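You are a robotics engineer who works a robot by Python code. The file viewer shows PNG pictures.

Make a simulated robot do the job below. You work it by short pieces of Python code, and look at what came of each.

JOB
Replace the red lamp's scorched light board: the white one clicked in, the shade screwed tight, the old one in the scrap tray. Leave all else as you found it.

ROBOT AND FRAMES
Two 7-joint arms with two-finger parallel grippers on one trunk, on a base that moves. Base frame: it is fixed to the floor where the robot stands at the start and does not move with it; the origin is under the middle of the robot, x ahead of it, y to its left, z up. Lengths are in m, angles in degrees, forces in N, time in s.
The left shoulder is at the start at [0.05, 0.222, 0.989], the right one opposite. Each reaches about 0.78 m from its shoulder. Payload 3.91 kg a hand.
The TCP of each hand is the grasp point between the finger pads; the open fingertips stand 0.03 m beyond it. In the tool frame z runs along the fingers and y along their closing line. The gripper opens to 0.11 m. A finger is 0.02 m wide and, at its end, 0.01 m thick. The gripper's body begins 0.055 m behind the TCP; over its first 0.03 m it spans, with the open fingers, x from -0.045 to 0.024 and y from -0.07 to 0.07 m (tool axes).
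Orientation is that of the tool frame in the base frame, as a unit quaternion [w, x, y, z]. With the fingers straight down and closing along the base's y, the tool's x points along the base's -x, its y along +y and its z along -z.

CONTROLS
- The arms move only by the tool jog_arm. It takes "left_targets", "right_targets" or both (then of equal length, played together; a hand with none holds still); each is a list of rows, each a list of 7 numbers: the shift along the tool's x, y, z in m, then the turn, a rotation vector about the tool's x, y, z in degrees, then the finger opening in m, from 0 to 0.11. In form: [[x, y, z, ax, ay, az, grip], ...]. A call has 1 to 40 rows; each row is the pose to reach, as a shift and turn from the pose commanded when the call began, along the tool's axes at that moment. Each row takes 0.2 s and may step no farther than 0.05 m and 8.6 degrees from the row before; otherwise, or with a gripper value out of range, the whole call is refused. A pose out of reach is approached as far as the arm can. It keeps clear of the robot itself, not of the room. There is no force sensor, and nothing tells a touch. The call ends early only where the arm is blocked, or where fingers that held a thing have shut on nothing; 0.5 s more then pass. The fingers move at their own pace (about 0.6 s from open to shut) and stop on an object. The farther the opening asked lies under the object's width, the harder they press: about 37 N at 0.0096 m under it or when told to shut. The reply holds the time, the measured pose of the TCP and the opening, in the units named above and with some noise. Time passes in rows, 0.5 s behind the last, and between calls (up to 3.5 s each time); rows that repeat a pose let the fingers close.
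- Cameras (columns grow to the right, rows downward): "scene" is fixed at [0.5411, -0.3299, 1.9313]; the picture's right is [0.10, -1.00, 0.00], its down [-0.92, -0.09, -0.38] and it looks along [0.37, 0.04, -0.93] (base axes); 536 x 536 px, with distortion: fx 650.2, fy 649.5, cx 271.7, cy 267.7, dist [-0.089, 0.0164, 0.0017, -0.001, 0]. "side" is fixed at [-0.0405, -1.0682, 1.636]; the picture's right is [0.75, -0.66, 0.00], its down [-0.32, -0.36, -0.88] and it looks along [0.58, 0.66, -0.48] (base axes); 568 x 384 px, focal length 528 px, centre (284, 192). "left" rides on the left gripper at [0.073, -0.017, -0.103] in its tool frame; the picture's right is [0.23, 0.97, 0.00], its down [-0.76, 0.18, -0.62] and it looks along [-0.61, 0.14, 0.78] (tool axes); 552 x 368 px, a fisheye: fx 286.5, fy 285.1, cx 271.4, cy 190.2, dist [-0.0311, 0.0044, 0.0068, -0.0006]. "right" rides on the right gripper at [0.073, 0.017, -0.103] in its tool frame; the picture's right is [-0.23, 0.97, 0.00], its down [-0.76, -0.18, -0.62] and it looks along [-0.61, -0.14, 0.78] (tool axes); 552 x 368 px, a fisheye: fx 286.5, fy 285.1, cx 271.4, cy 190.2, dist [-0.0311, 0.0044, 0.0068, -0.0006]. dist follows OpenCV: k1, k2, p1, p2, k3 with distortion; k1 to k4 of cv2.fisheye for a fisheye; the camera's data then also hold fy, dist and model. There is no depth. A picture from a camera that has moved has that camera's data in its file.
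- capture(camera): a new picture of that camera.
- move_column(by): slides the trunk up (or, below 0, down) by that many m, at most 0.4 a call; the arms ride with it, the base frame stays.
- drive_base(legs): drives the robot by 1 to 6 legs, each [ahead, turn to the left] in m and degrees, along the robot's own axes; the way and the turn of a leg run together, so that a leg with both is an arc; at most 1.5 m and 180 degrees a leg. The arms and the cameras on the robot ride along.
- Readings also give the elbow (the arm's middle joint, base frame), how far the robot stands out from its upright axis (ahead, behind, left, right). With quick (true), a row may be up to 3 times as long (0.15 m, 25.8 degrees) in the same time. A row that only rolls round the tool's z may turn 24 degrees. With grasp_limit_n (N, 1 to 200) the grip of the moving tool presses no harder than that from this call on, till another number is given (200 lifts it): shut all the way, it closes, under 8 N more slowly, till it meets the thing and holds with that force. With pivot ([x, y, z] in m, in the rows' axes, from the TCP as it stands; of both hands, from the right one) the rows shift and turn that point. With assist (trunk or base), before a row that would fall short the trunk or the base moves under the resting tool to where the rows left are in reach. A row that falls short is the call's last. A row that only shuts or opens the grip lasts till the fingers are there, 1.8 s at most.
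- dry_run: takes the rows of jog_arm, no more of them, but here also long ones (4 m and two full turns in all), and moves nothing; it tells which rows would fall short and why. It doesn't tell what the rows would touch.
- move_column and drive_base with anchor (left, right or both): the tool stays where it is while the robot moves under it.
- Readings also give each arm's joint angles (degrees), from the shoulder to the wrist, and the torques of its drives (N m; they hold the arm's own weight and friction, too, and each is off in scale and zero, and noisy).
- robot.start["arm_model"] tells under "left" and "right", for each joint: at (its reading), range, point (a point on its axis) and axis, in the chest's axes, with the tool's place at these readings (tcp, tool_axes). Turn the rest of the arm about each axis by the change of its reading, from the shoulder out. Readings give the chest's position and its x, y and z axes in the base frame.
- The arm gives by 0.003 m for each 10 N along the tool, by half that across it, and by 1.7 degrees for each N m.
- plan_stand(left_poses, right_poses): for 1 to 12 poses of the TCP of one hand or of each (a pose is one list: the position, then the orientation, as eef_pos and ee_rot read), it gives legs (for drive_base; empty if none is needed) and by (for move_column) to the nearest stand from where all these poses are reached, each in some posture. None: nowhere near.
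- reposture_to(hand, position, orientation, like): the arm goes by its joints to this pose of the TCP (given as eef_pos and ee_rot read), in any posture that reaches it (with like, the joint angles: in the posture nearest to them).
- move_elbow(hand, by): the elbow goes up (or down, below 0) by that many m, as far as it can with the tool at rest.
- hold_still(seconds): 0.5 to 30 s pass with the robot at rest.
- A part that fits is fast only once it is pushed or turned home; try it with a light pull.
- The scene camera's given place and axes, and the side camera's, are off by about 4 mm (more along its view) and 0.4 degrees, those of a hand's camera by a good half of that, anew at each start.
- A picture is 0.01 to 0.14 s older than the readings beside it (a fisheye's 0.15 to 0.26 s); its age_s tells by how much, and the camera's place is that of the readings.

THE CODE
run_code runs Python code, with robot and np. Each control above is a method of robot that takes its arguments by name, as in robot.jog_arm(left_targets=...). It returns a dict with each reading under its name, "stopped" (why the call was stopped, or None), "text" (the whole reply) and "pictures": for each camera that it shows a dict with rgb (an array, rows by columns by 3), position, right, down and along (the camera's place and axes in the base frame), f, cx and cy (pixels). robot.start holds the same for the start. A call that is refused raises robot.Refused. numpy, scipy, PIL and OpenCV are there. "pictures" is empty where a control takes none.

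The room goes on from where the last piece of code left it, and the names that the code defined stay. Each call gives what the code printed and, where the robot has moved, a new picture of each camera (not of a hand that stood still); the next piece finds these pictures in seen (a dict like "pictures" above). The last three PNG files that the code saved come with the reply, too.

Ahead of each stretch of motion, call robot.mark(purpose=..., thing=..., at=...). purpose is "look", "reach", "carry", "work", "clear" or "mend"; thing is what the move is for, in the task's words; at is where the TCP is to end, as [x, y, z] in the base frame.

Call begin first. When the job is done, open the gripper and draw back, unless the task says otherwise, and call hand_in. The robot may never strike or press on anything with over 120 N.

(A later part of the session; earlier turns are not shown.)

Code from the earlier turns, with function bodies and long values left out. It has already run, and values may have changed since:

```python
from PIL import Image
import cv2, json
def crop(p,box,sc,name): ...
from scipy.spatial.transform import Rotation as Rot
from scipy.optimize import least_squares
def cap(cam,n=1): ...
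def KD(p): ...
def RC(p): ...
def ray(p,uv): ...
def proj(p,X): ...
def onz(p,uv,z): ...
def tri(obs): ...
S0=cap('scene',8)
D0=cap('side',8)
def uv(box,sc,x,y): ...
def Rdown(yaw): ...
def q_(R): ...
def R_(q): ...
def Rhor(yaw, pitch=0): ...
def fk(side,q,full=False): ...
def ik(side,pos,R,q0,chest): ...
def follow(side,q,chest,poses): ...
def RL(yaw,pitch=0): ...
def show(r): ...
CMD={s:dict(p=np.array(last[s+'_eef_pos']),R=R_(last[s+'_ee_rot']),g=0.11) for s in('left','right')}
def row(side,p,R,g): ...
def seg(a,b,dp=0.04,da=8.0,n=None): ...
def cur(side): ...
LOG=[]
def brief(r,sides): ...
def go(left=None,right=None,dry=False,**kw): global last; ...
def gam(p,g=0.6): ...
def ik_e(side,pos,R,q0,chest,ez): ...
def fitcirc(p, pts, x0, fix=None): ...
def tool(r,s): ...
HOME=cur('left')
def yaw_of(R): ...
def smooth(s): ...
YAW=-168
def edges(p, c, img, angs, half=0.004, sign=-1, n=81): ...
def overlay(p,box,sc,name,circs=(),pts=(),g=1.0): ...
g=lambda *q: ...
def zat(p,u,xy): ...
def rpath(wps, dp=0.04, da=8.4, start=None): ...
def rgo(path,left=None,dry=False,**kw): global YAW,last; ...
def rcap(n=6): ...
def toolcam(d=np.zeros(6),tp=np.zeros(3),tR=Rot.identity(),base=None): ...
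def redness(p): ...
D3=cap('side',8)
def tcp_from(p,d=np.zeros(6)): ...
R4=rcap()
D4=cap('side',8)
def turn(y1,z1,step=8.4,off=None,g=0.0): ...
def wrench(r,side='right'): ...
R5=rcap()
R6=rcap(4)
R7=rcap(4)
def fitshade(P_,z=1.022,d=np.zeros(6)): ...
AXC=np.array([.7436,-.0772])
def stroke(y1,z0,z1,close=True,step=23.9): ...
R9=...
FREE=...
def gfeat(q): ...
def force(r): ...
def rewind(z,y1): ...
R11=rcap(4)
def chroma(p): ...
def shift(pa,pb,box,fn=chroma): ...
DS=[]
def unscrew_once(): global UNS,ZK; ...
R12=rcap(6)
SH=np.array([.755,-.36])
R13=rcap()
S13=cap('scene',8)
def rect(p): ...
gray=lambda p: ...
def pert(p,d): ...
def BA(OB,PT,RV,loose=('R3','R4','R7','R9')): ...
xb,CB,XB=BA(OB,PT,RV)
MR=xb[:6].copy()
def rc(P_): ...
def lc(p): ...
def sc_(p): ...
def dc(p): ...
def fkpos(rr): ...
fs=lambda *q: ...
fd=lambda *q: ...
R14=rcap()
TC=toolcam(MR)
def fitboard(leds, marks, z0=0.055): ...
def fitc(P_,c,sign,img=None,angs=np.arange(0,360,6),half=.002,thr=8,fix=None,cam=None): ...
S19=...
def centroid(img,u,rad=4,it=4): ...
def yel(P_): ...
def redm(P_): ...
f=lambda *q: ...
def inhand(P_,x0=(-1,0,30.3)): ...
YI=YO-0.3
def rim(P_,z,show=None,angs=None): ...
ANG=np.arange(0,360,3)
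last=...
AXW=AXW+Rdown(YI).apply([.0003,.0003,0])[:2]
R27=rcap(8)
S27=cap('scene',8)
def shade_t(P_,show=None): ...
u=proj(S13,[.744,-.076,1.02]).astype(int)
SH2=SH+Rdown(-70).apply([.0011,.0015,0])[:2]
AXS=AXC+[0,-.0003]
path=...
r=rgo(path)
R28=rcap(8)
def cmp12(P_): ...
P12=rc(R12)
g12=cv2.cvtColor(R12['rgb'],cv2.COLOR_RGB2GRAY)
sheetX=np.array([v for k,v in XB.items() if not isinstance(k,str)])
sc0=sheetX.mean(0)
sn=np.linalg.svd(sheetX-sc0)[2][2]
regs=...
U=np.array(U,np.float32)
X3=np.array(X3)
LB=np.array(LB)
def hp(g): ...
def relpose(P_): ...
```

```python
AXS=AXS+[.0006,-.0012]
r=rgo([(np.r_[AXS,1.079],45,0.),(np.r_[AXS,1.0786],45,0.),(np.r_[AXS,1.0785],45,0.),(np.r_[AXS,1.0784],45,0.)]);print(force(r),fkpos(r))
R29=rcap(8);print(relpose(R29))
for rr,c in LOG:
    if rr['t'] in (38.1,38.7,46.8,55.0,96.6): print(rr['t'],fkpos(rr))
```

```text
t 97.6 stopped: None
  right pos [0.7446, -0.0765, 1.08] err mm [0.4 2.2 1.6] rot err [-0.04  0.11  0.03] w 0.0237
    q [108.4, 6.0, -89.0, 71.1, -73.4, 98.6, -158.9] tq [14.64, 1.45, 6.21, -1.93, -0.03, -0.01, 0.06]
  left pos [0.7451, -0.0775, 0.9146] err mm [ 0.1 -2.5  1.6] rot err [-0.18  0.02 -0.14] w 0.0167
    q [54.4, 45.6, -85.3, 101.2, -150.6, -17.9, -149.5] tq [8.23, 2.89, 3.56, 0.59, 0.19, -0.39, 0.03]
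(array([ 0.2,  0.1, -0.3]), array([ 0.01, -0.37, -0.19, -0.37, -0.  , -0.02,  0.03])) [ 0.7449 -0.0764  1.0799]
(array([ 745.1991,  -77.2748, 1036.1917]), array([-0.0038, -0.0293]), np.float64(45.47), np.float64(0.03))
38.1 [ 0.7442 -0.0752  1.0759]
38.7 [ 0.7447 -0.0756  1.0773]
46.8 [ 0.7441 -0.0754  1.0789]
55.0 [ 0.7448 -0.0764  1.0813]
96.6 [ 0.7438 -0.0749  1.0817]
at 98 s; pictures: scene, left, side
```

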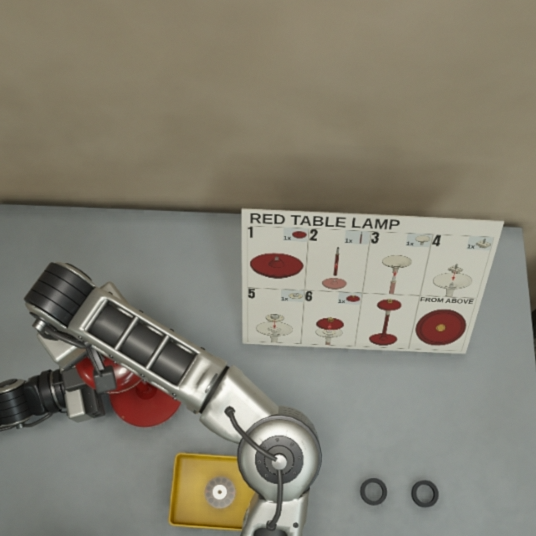

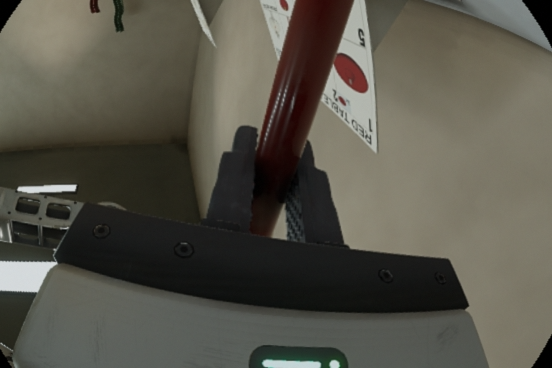

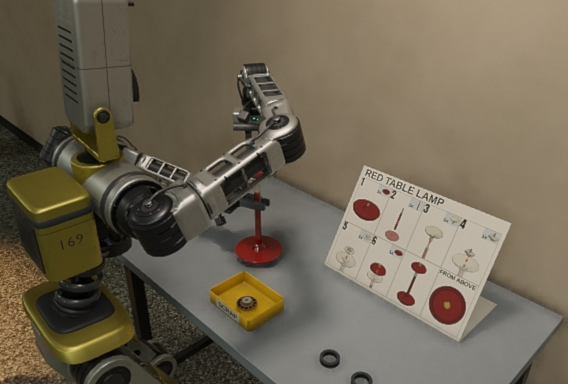

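```python
FREE.append((last['right_joint angles'],last['right_joint torques']))
AXS=AXS+[-.0002,.0004]
r=rgo([(np.r_[AXS,z],45,0.) for z in (1.077,1.0755,1.0745,1.0742)]);print(force(r),fkpos(r))
R30=rcap(8);print(relpose(R30))
```

```text
t 98.5 stopped: None
  right pos [0.7452, -0.0759, 1.0766] err mm [1.2 2.4 2.4] rot err [-0.04  0.11  0.03] w 0.0237
    q [108.0, 6.0, -89.2, 71.3, -73.6, 98.3, -158.8] tq [13.9, 1.31, 5.55, -1.27, -0.11, -0.02, 0.05]
  left pos [0.7452, -0.0776, 0.9146] err mm [ 0.2 -2.6  1.6] rot err [-0.18  0.02 -0.28] w 0.0167
    q [54.5, 45.6, -85.4, 101.1, -150.6, -17.9, -149.4] tq [8.27, 3.01, 3.3, 0.87, 0.19, -0.31, 0.04]
(array([ 0.3,  0. , -2.7]), array([-0.75, -0.45, -0.85,  0.3 , -0.08, -0.03,  0.02])) [ 0.745  -0.0761  1.0759]
(array([ 745.182 ,  -76.1731, 1032.811 ]), array([ 0.0382, -0.0257]), np.float64(45.45), np.float64(0.04))
at 99 s; pictures: scene, right, left, side
```

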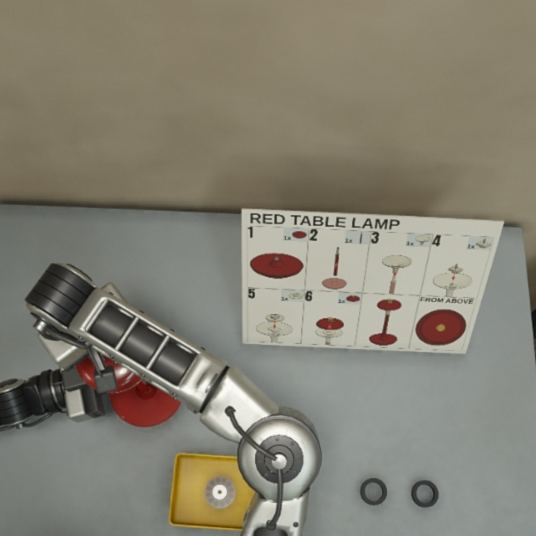

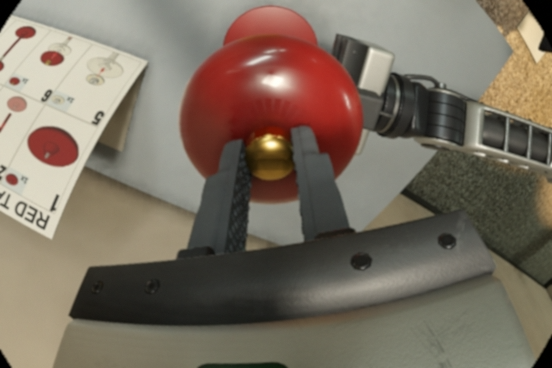

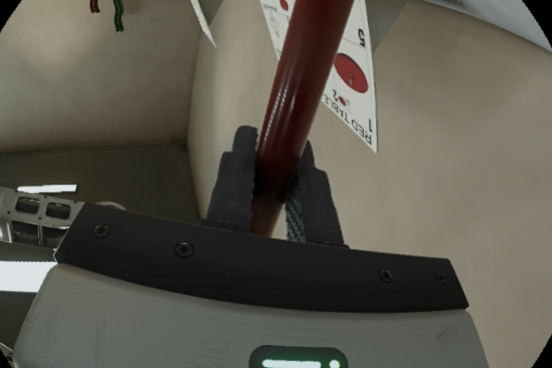

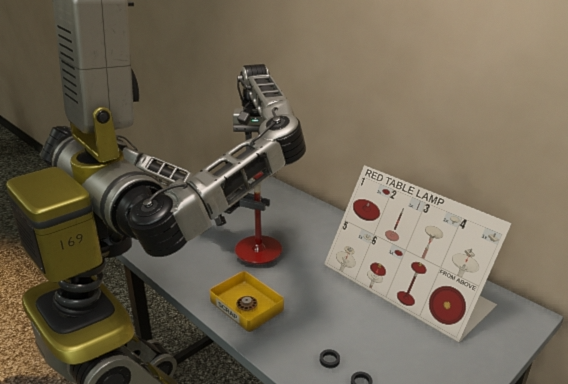

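```python
AXC=AXS+[-.0001,0]; 
robot.mark(purpose='work',thing="shade (screw on)",at=[AXC[0],AXC[1],1.073])
r=rgo(stroke(-290,1.0742,1.0728,close=False,step=19));print(force(r),fkpos(r))
SCR=335
D31=cap('side',8)
def sideh(D_): print('rim',shift(D3,D_,(234,168,280,183)),'top l',shift(D3,D_,(233,158,244,168)),'top r',shift(D3,D_,(270,158,281,168)),'ring',shift(D3,D_,(252,188,263,198)),'base',shift(D3,D_,(232,240,286,266)))
sideh(D31)
r=rgo([(np.r_[AXC,1.0755],YAW,0.),(np.r_[AXC,1.0773],YAW,0.)]);print(force(r),fkpos(r))
crop(np.hstack([gam(D_,.7)[148:195,230:285] for D_ in (D4,DS[-1],D31)]),(0,0,165,47),9,'a.png')
```

```text
t 102.6 stopped: None
  right pos [0.7443, -0.0765, 1.0755] err mm [0.4 1.8 2.7] rot err [ 0.09  0.07 -0.2 ] w 0.0237
    q [134.6, -3.7, -131.5, 71.8, -31.4, 74.7, 159.0] tq [12.1, 3.76, 3.35, -3.12, 0.08, 0.11, 0.09]
  left pos [0.745, -0.0778, 0.9146] err mm [ 0.  -2.8  1.6] rot err [-0.09 -0.13 -0.1 ] w 0.0167
    q [54.5, 45.6, -85.3, 101.3, -150.6, -17.7, -149.5] tq [8.13, 3.83, 3.46, 1.15, 0.27, -0.34, 0.09]
(array([-0.9, -0. , -3.9]), array([-1.13, -0.46, -0.36,  1.7 ,  0.11,  0.1 ,  0.06])) [ 0.7447 -0.0764  1.0767]
rim [-0.1337 -0.3387] top l [-0.1366 -0.1386] top r [ 0.0226 -0.3868] ring [-0.0295  0.2749] base [0.2295 0.3618]
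t 103.2 stopped: None
  right pos [0.7439, -0.0767, 1.0757] err mm [-0.   1.6 -1.6] rot err [-0.03 -0.16 -0.04] w 0.0237
    q [134.8, -3.6, -131.4, 72.1, -31.5, 74.6, 159.0] tq [16.12, 5.4, 4.68, -6.07, 0.01, 0.5, -0.03]
  left pos [0.7452, -0.0771, 0.916] err mm [ 0.2 -2.1  3. ] rot err [-0.05 -0.07 -0.14] w 0.0167
    q [54.5, 45.7, -85.3, 101.5, -150.6, -17.6, -149.6] tq [8.85, 4.02, 3.03, 0.44, 0.27, -0.03, 0.22]
(array([-1.7, -1.5,  7.5]), array([ 2.93,  1.18,  0.97, -1.25,  0.04,  0.49, -0.06])) [ 0.7439 -0.0765  1.0772]
at 103 s; pictures: scene, right, left, side, a.png
```

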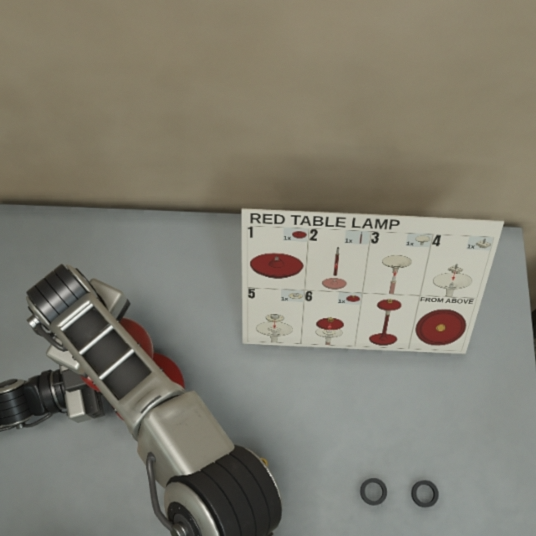

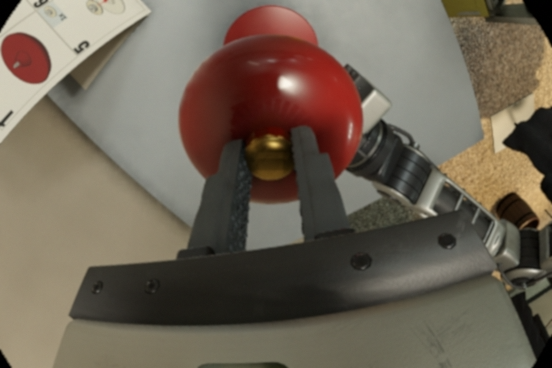

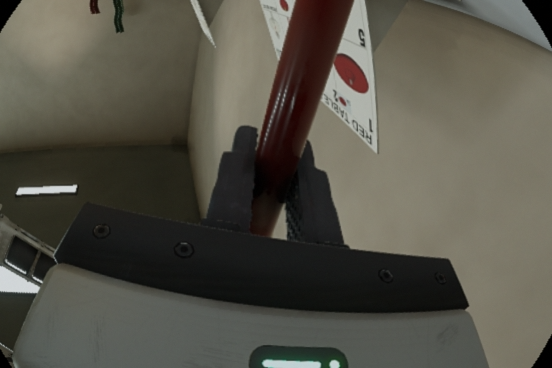

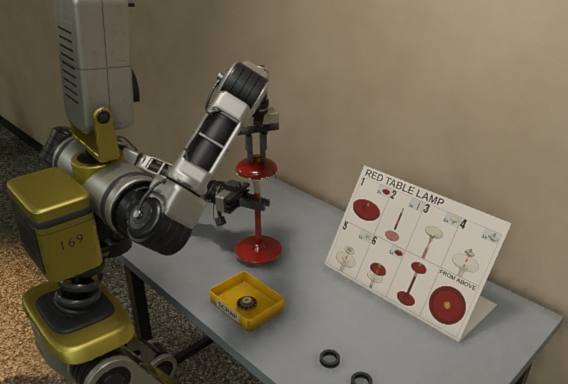

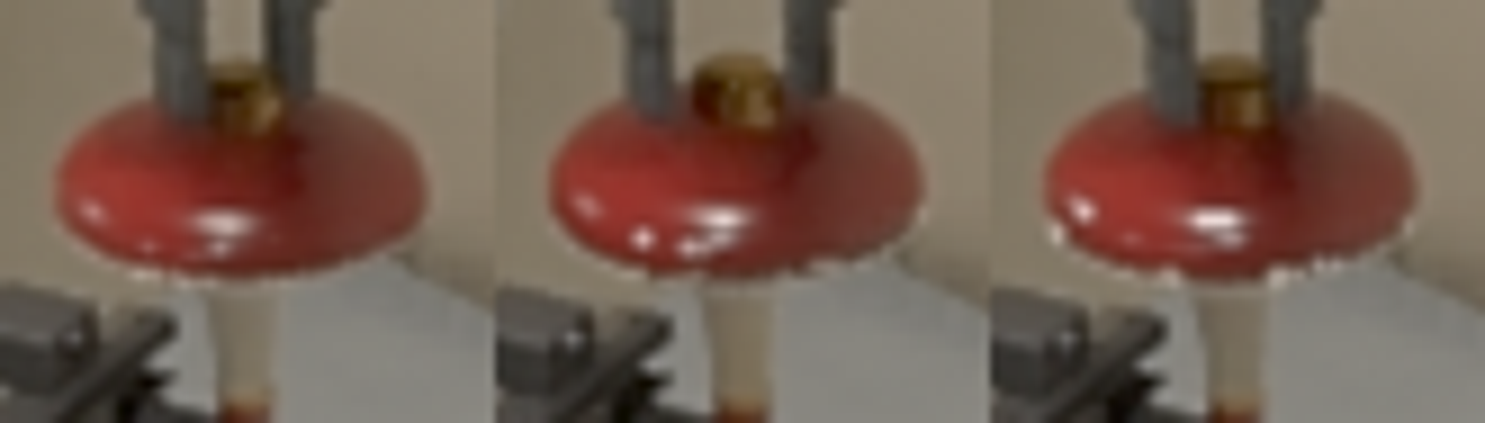

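```python
AXC=np.array([.7439,-.0781]);ZK=1.0742
r=rgo(rewind(ZK,45));print(force(r))
r=rgo(stroke(-290,ZK,ZK-.0012));SCR+=335;print(SCR,force(r));D32=cap('side',8);sideh(D32)
if abs(r['right_joint torques'][6])<.2:
    ZK-=.0008
    r=rgo(rewind(ZK,45));print(force(r))
    r=rgo(stroke(-205,ZK,ZK-.0009));SCR+=250;print(SCR,force(r))
```

```text
t 107.2 stopped: None
  right pos [0.7429, -0.0773, 1.0756] err mm [-1.   0.8  1.4] rot err [ 0.26 -0.02  0.18] w 0.0377
    q [107.5, 6.6, -88.7, 72.4, -74.1, 98.1, -158.2] tq [14.36, 2.12, 6.45, -1.29, -0.04, 0.08, 0.01]
  left pos [0.7455, -0.0768, 0.9159] err mm [ 0.5 -1.8  2.9] rot err [-0.11 -0.02 -0.21] w 0.0167
    q [54.4, 45.5, -85.3, 101.1, -150.6, -17.9, -149.5] tq [9.08, 3.56, 2.62, 1.05, 0.08, -0.21, 0.16]
(array([-0.1, -0.3, -0.2]), array([-0.27,  0.43, -0.01,  0.23, -0.01,  0.07, -0.02]))
t 111.5 stopped: None
  right pos [0.7431, -0.0775, 1.0744] err mm [-0.8  0.6  1.4] rot err [ 0.07 -0.09 -0.2 ] w 0.0238
    q [134.2, -3.4, -130.9, 72.1, -32.2, 74.8, 159.5] tq [13.43, 3.24, 3.99, -4.44, 0.23, -0.03, 0.05]
  left pos [0.7453, -0.0767, 0.9159] err mm [ 0.3 -1.7  2.9] rot err [-0.11 -0.02 -0.21] w 0.0167
    q [54.5, 45.7, -85.3, 101.4, -150.6, -17.8, -149.5] tq [8.07, 3.89, 3.67, 1.11, 0.16, -0.44, 0.03]
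670 (array([-0.8,  0.9, -0.4]), array([ 0.18, -0.93,  0.21,  0.33,  0.26, -0.04,  0.02]))
rim [-0.1349 -0.1516] top l [-0.244   0.0777] top r [-0.0259 -0.1283] ring [-0.1213  0.2959] base [0.1991 0.3384]
t 115.5 stopped: None
  right pos [0.7435, -0.0773, 1.0747] err mm [-0.4  0.8  1.3] rot err [ 0.21  0.09 -0.08] w 0.0376
    q [107.2, 6.5, -88.0, 72.2, -74.6, 98.5, -158.1] tq [14.07, 2.21, 6.19, -1.28, -0.01, -0.04, 0.09]
  left pos [0.7454, -0.0767, 0.9159] err mm [ 0.4 -1.7  2.9] rot err [-0.22 -0.04 -0.1 ] w 0.0167
    q [54.4, 45.6, -85.3, 101.2, -150.6, -17.8, -149.5] tq [8.73, 2.92, 3.17, 0.95, 0.16, -0.38, 0.18]
(array([ 0.1,  0.1, -1.1]), array([-0.57,  0.53, -0.26,  0.19,  0.02, -0.05,  0.06]))
t 119.0 stopped: None
  right pos [0.7448, -0.0773, 1.075] err mm [0.9 0.8 2.5] rot err [-0.22  0.05 -0.07] w 0.0238
    q [124.6, 2.6, -114.9, 71.9, -49.9, 82.6, 83.5] tq [13.05, 2.0, 4.65, -3.14, 0.27, 0.15, 0.08]
  left pos [0.7453, -0.0768, 0.9159] err mm [ 0.3 -1.8  2.9] rot err [-0.11 -0.02 -0.21] w 0.0167
    q [54.5, 45.6, -85.3, 101.3, -150.6, -17.8, -149.5] tq [8.64, 3.74, 2.98, 1.14, 0.2, -0.28, 0.1]
920 (array([-1.4,  0.1, -2.4]), array([-0.84, -1.13, -0.6 ,  0.59,  0.3 ,  0.14,  0.05]))
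at 119 s; pictures: scene, right, left, side
```

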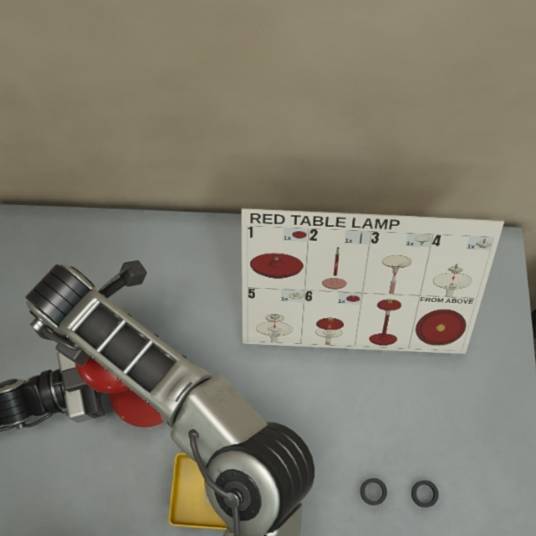

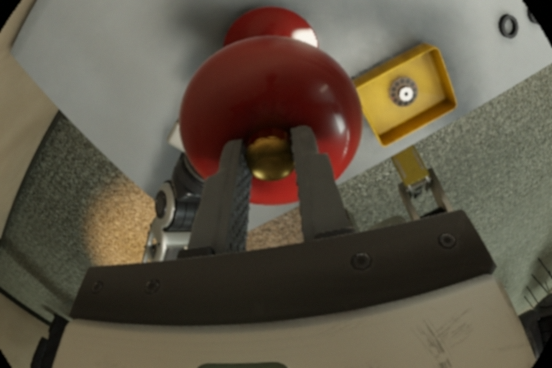

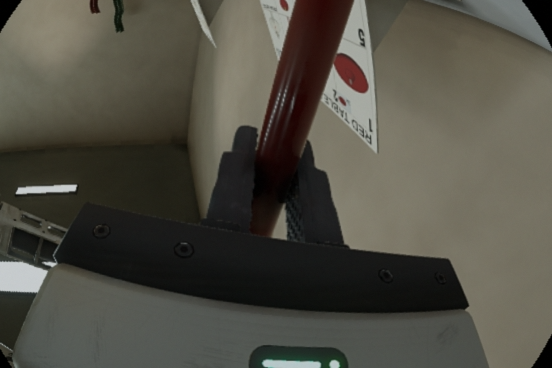

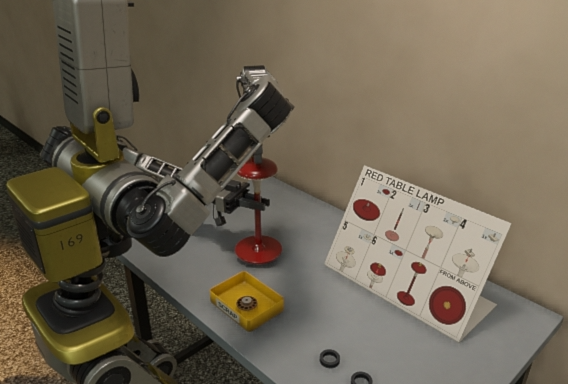

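```python
import io,contextlib
def step(d):
    global SCR
    z=CMD['right']['p'][2]
    with contextlib.redirect_stdout(io.StringIO()):
        r=rgo(stroke(YAW-d,z,z-d/360*.0008,close=False,step=15))
    SCR+=d
    ye=np.degrees((R_(r['right_ee_rot'])*CMD['right']['R'].inv()).as_rotvec())[2]
    le=np.degrees((R_(r['left_ee_rot'])*CMD['left']['R'].inv()).as_rotvec())[2]
    print(SCR,'j7',r['right_joint angles'][6],'tq7',r['right_joint torques'][6],'yaw err',round(ye,2),'w',r['right_gripper_width'],'F',force(r)[0],'| left',round(le,2),r['left_joint torques'],r['left_gripper_width'],r['stopped'])
    return r['right_joint torques'][6]
for i in range(3):
    if step(28.33)>.2: break
D33=cap('side',8);sideh(D33)
```

```text
948.33 j7 109.3 tq7 0.08 yaw err -0.01 w 0.0238 F [-1.2  0.4 -0.8] | left -0.32 [8.8, 3.53, 3.11, 1.05, 0.19, -0.16, 0.15] 0.0167 None
976.6600000000001 j7 135.3 tq7 0.07 yaw err -0.15 w 0.0238 F [-0.7  0.3  0.5] | left -0.21 [8.96, 3.68, 3.59, 0.65, 0.2, -0.35, 0.12] 0.0167 None
1004.9900000000001 j7 160.8 tq7 0.08 yaw err -0.28 w 0.0238 F [-0.5  0.5 -2.6] | left -0.14 [8.32, 4.03, 3.3, 1.05, 0.21, -0.39, -0.01] 0.0167 None
rim [-0.2507  0.1422] top l [-0.1886  0.3386] top r [-0.1027  0.1511] ring [-0.0436  0.2335] base [0.2182 0.3742]
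at 121 s; pictures: scene, right, side
```

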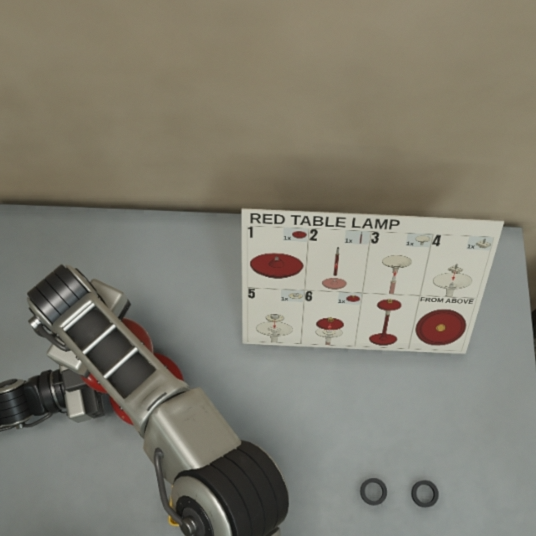

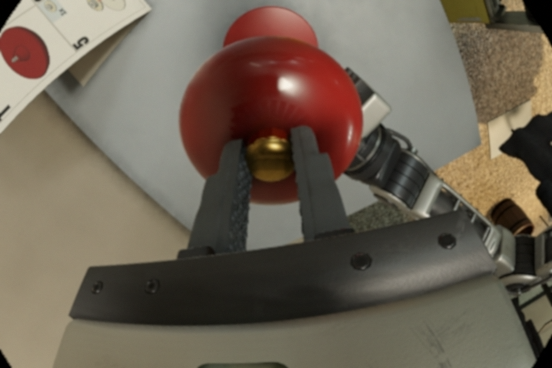

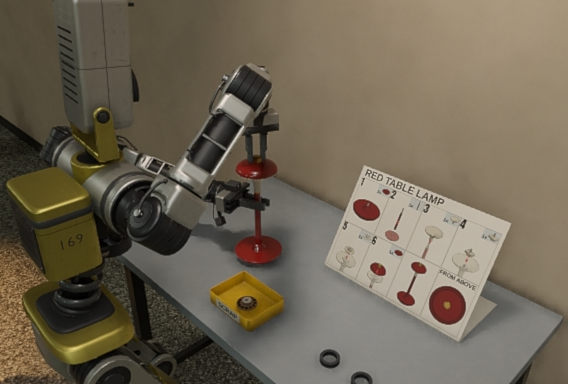

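```python
AXC=AXC+[.0002,-.0001];ZK-=.0008
r=rgo(rewind(ZK,-90)+[(np.r_[AXC,ZK],-90,.033),(np.r_[AXC,ZK],-90,0.)]);print(force(r))
for i in range(10):
    if step(20)>.17: break
```

```text
t 125.2 stopped: None
  right pos [0.7437, -0.0759, 1.0732] err mm [-0.4  2.3  0.6] rot err [-0.16 -0.16  0.16] w 0.0238
    q [115.0, 5.7, -100.0, 72.3, -64.4, 91.0, -26.0] tq [13.96, 2.37, 6.0, -2.38, 0.1, 0.07, 0.05]
  left pos [0.7452, -0.0768, 0.9159] err mm [ 0.2 -1.8  2.9] rot err [-0.11 -0.02 -0.21] w 0.0167
    q [54.5, 45.6, -85.3, 101.3, -150.6, -17.8, -149.5] tq [8.91, 3.6, 2.58, 0.54, 0.17, -0.26, 0.1]
(array([-0.6, -0.1, -0.6]), array([-0.38,  0.08, -0.13,  0.14,  0.13,  0.06,  0.02]))
1024.9900000000002 j7 -6.4 tq7 0.08 yaw err -0.2 w 0.0238 F [-0.2  0.3 -0.2] | left -0.14 [8.73, 3.39, 3.4, 1.06, 0.17, -0.33, 0.09] 0.0167 None
1044.9900000000002 j7 13.0 tq7 0.05 yaw err -0.31 w 0.0238 F [-0.7  0.2  0. ] | left -0.1 [8.92, 3.54, 3.15, 0.74, 0.21, -0.42, 0.09] 0.0167 None
1064.9900000000002 j7 31.5 tq7 0.1 yaw err -0.09 w 0.0238 F [-0.  0. -0.] | left -0.32 [9.05, 2.95, 2.78, 0.53, 0.1, -0.44, 0.11] 0.0167 None
1084.9900000000002 j7 50.1 tq7 0.29 yaw err 0.44 w 0.0238 F [ 0.4 -0.1  0.3] | left -0.39 [8.81, 3.53, 2.76, 0.94, 0.14, -0.4, 0.17] 0.0167 None
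at 128 s; pictures: scene, right, left, side
```

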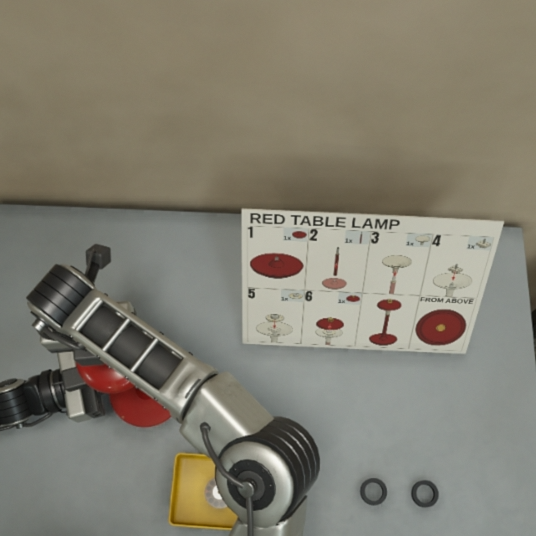

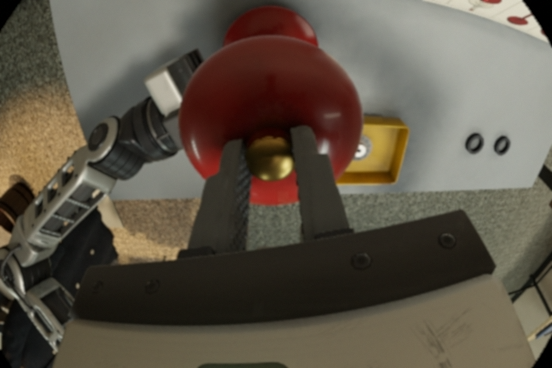

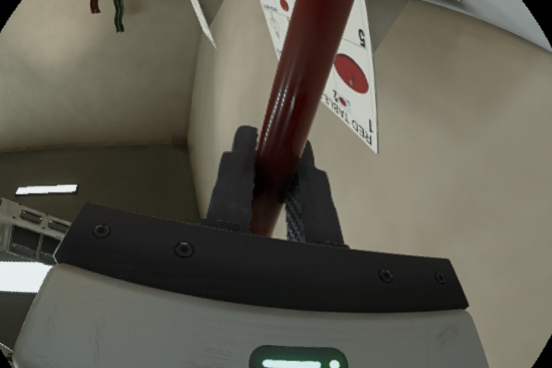

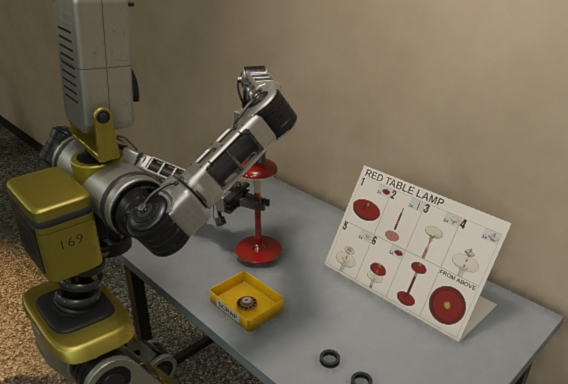

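```python
R34=rcap(6);L34=cap('left',6)
prev=.29
for i in range(2):
    t=step(4)
    if t>.6: break
R35=rcap(6)
crop(np.hstack([gam(P_,.6)[110:200,225:315] for P_ in (R34,R35)]),(0,0,180,90),8,'a.png')
```

```text
1088.9900000000002 j7 53.6 tq7 0.42 yaw err 0.77 w 0.0238 F [-0.   0.1 -0.2] | left -0.39 [8.74, 3.2, 2.34, 0.5, 0.1, -0.34, 0.13] 0.0167 None
1092.9900000000002 j7 57.5 tq7 0.45 yaw err 0.75 w 0.0239 F [-0.1  0.4  0.2] | left -0.8 [8.55, 2.99, 2.81, 1.27, 0.22, -0.13, 0.05] 0.0167 None
at 129 s; pictures: scene, right, left, side, a.png
```

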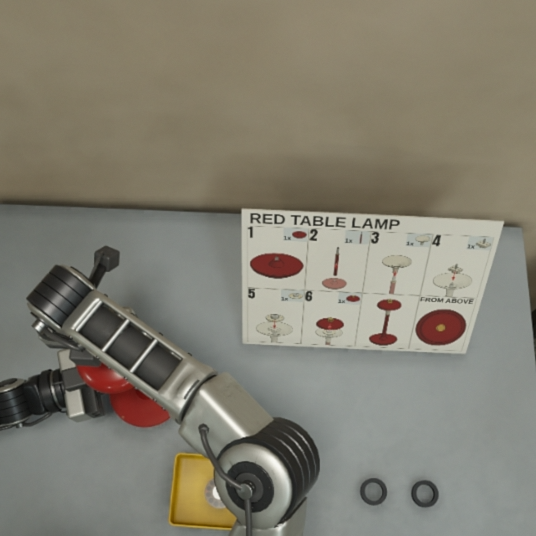

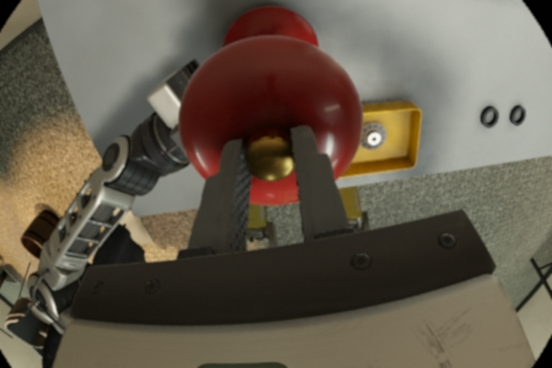

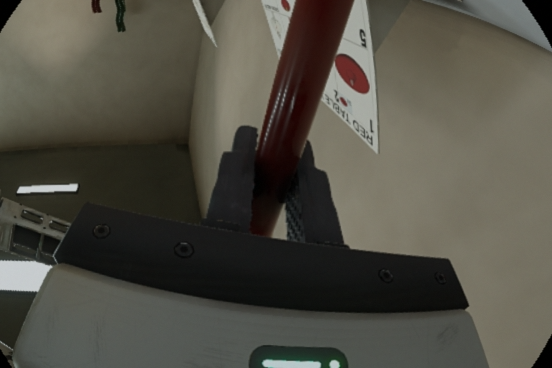

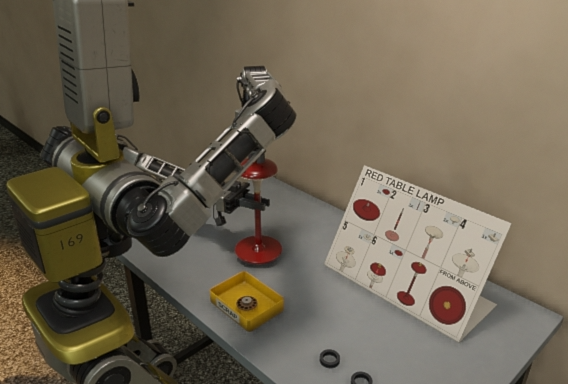

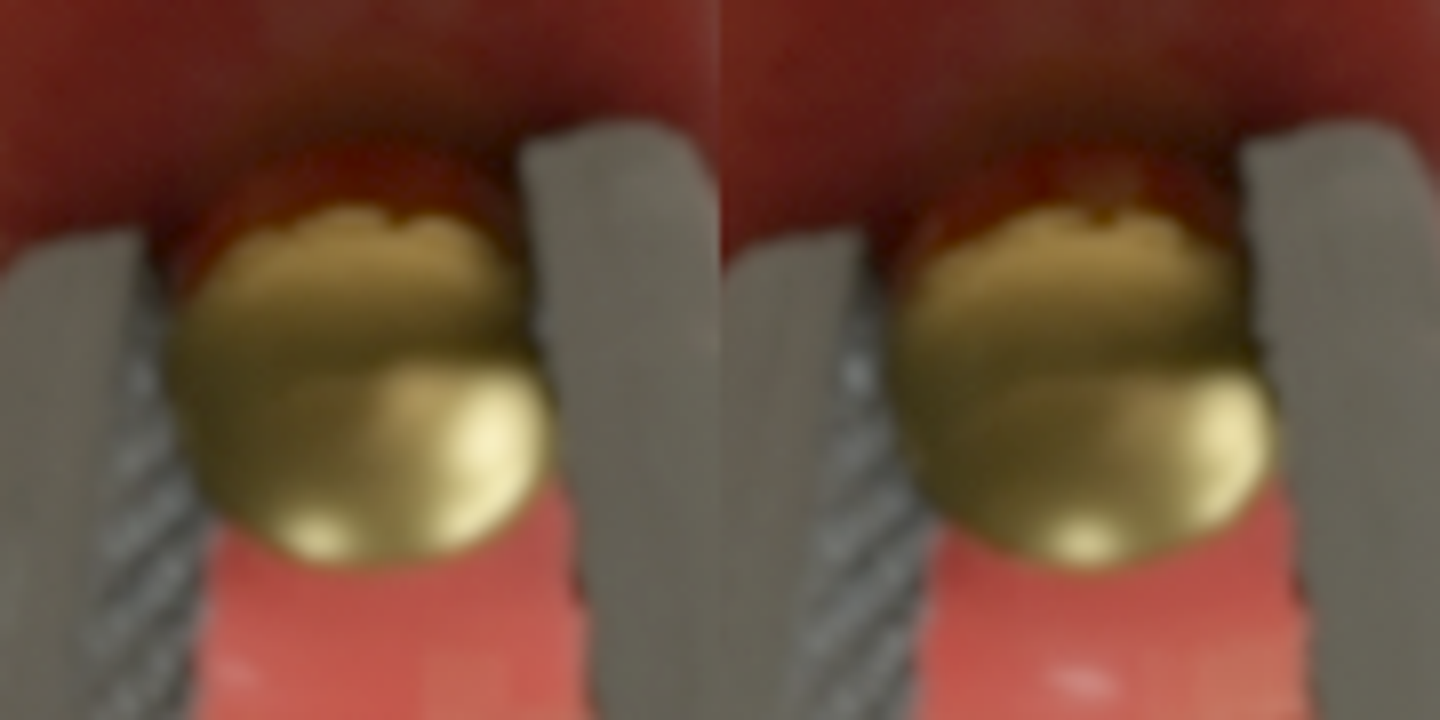

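```python
t=step(6)
R36=rcap(6);L36=cap('left',6);D36=cap('side',10)
print('rim',shift(D3,D36,(250,172,280,183)),'top r',shift(D3,D36,(270,158,281,168)),'ring',shift(D3,D36,(252,188,263,198)),'base',shift(D3,D36,(232,240,286,266)))
print('D33 rim',shift(D3,D33,(250,172,280,183)))
crop(np.hstack([gam(P_,.6)[120:190,235:305] for P_ in (R34,R35,R36)]),(0,0,210,70),7,'a.png')
crop(np.hstack([gam(L_,.5)[0:240,230:370] for L_ in (L34,L36)]),(0,0,280,240),4,'b.png')
```

```text
1098.9900000000002 j7 63.5 tq7 0.35 yaw err 0.33 w 0.0239 F [ 0.5 -0.2 -0.1] | left -0.68 [8.76, 3.08, 2.96, 0.9, 0.19, -0.15, 0.02] 0.0167 None
rim [-0.1522  0.0773] top r [-0.1571  0.2458] ring [0.0562 0.1448] base [0.2771 0.5078]
D33 rim [-0.3058  0.1465]
at 130 s; pictures: scene, right, left, side, a.png, b.png
```

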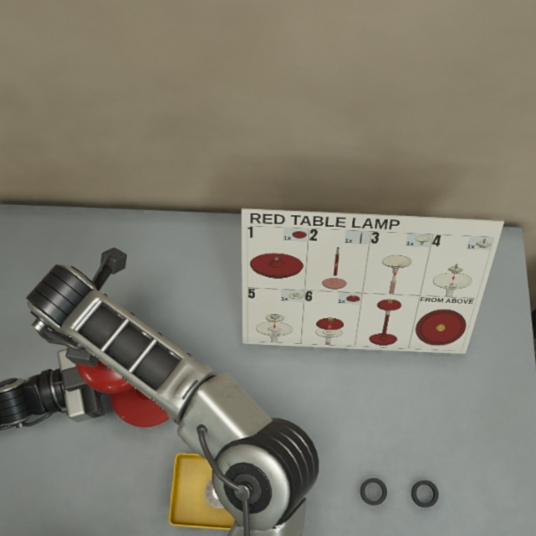

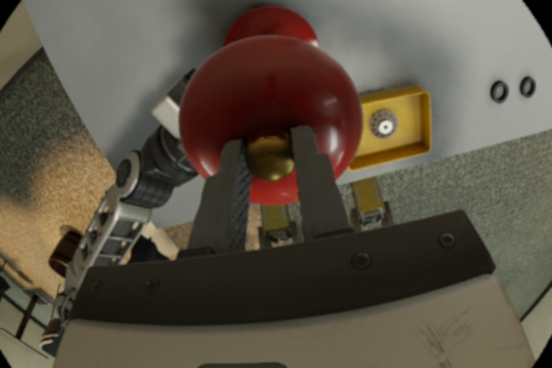

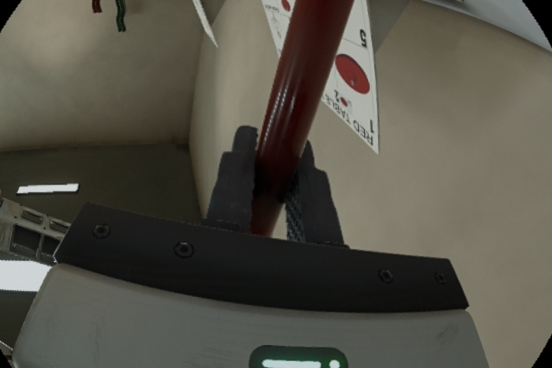

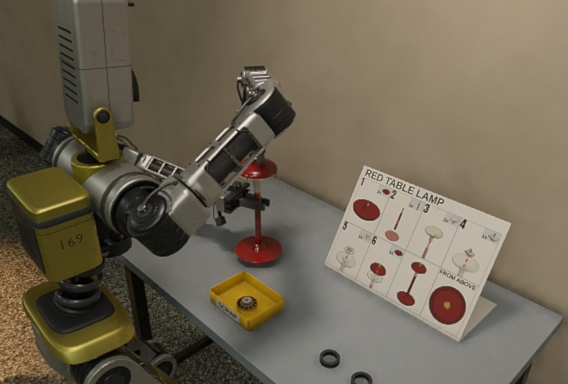

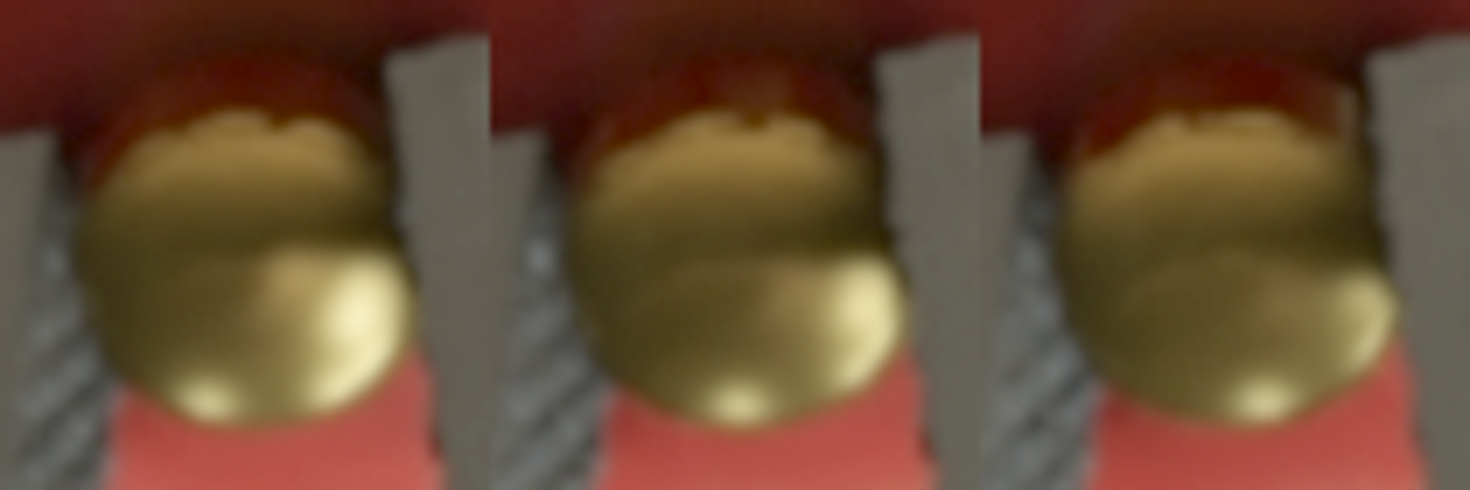

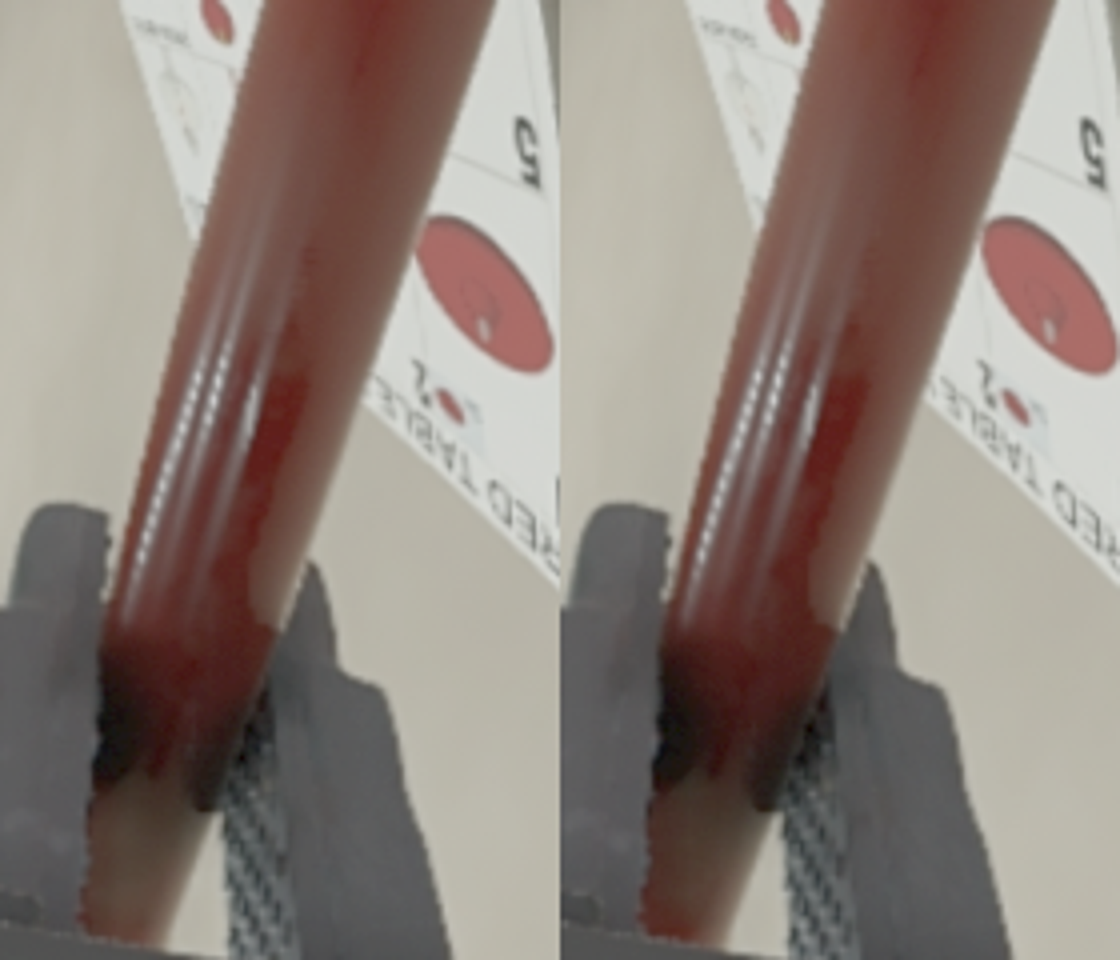

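```python
R36b=rcap(16)
def unwrap(P_,g=.55):
    A=np.radians(np.arange(-70,70.01,.125));Z=np.arange(.034,.012,-.0001)
    aa,zz=np.meshgrid(A,Z);X=np.stack([-.0008+.0125*np.cos(aa),.0002+.0125*np.sin(aa),zz],-1)
    u=proj(TC,X.reshape(-1,3)).reshape(*aa.shape,2).astype(np.float32)
    return cv2.remap(gam(P_,g),u[...,0],u[...,1],cv2.INTER_CUBIC)
def sheet_(Ps,name):
    im=np.vstack([unwrap(P_) for P_ in Ps]).copy()
    for a in range(-60,61,10):
        for k in range(len(Ps)): cv2.putText(im,f'|{a}',((a+70)*8-2,220*k+14),0,.4,(0,255,0),1)
    Image.fromarray(im).save(name)
sheet_((R34,R35,R36,R36b),'a.png');sheet_((R4,R5,R6,R7),'b.png');sheet_((R12,R13,R14,R28),'c.png')
```

```text
at 130 s; pictures: a.png, b.png, c.png
```

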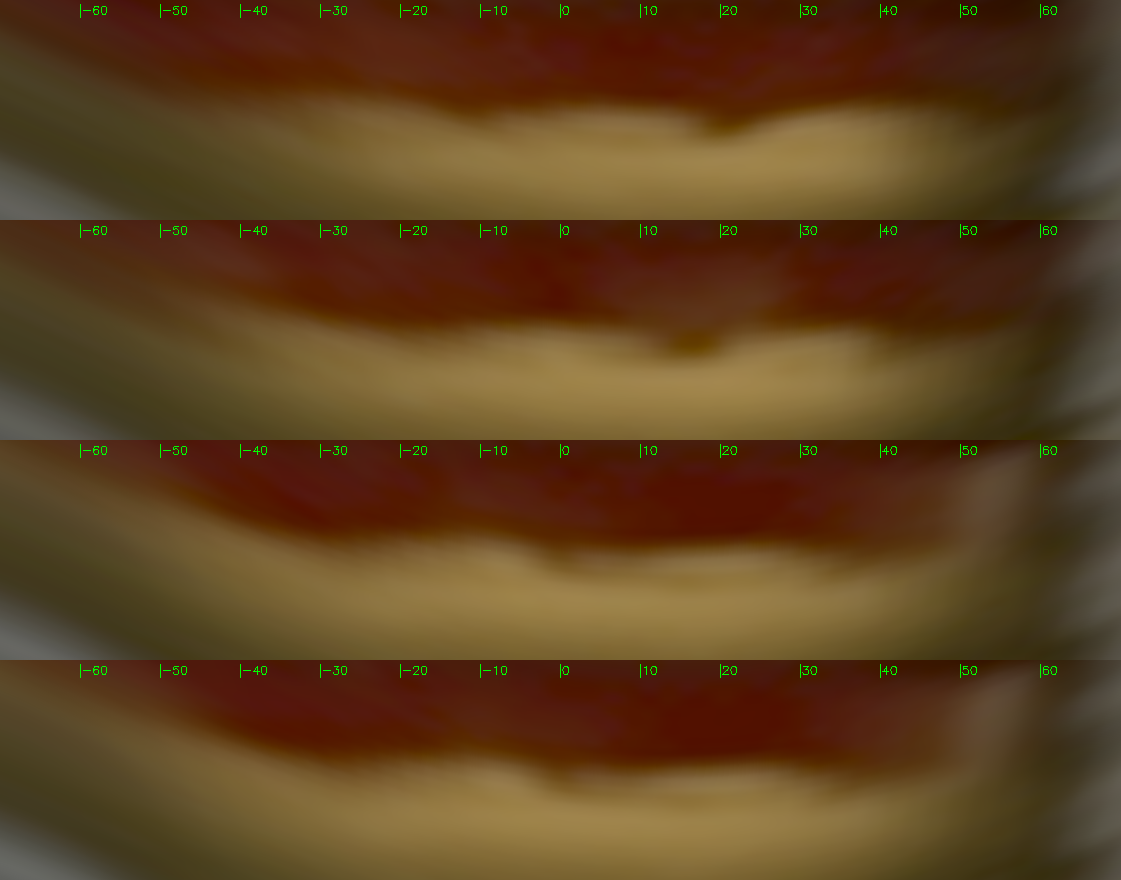

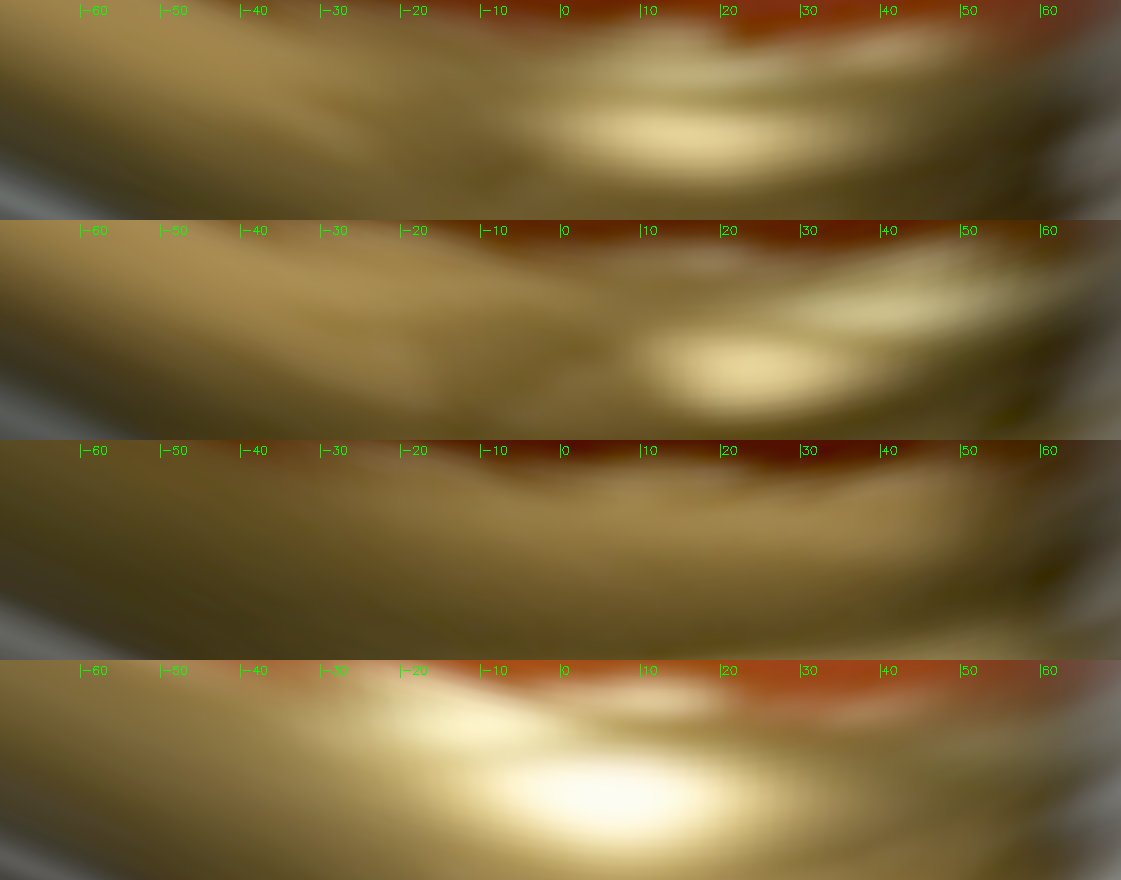

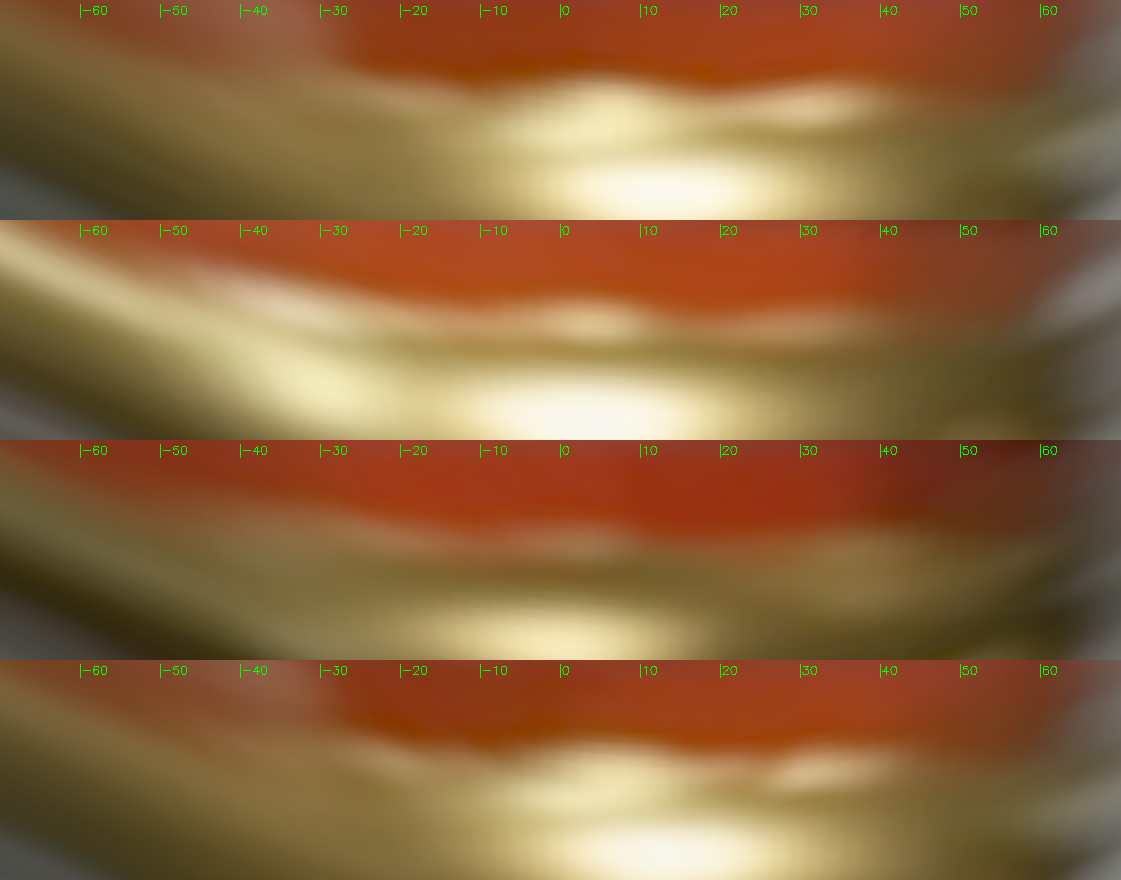

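```python
z=CMD['right']['p'][2]
robot.mark(purpose='clear',thing="shade",at=[.68,-.33,1.14])
r=rgo([(np.r_[AXC,z],YAW,.05),(np.r_[AXC,z+.012],YAW,.055),(np.r_[AXC,1.115],YAW,.06),([.74,-.10,1.135],YAW+4,.065)])
n=14;pl=[];w0=CMD['left']['p'].copy();h=HOME[0]
for i in range(1,n+1):
    s=smooth(np.clip((i-1.5)/(n-4.5),0,1))
    zz=np.interp(i,[0,1,2,3,10,11,12,13,14],[w0[2],.920,.926,.929,.929,.925,.920,.916,.9138])
    pl.append((np.r_[w0[:2]+(h[:2]-w0[:2])*s,zz],RL(-68+18*s),0.))
p0=CMD['right']['p'].copy();y0=YAW
pr=[(p0+(np.array([.68,-.33,1.14])-p0)*(1-(1-i/n)**2),y0+100*i/n,.065+.015*i/n) for i in range(1,n+1)]
d=rgo(pr,left=pl,dry=True)
if 'every row' in d['text']:
    robot.mark(purpose='carry',thing="red lamp",at=[h[0],h[1],.914])
    r=rgo(pr,left=pl)
    S37=cap('scene',6);D37=cap('side',6)
    print('scene shade',shift(S0,S37,(125,205,190,255)),'base',shift(S0,S37,(170,295,214,338)),'side base',shift(D0,D37,(282,222,334,250)))
```

```text
t 131.2 stopped: None
  right pos [0.7396, -0.1, 1.1346] err mm [-0.4  0.  -0.4] rot err [-0.    0.23 -0.11] w 0.0646
    q [127.5, 6.3, -109.0, 69.1, -50.4, 91.9, 56.8] tq [13.35, 2.43, 5.4, -3.72, 0.06, 0.1, -0.02]
  left pos [0.7453, -0.0769, 0.9159] err mm [ 0.3 -1.9  2.9] rot err [-0.18  0.02 -0.28] w 0.0167
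    q [54.7, 45.6, -85.6, 101.1, -150.7, -18.0, -149.2] tq [8.11, 3.18, 3.43, 1.0, 0.27, -0.22, 0.07]
every row is in reach
t 134.4 stopped: None
  right pos [0.6801, -0.3282, 1.1407] err mm [0.1 1.8 0.7] rot err [ 0.34 -0.13 -0.02] w 0.0799
    q [126.0, 50.9, -97.6, 100.7, -63.4, 105.3, -48.4] tq [10.41, -2.23, 6.09, -2.29, -0.05, 0.04, 0.04]
  left pos [0.919, -0.0978, 0.9149] err mm [-1.3 -1.6  1.1] rot err [-0.11  0.14 -0.05] w 0.0167
    q [59.1, 22.3, -77.9, 64.6, -147.6, -14.5, -148.9] tq [15.86, 1.01, 5.07, 2.19, 0.34, -1.19, 0.13]
scene shade [0.6843 1.4999] base [0.3334 1.4485] side base [-0.2975  0.5781]
at 134 s; pictures: scene, right, left, side
```

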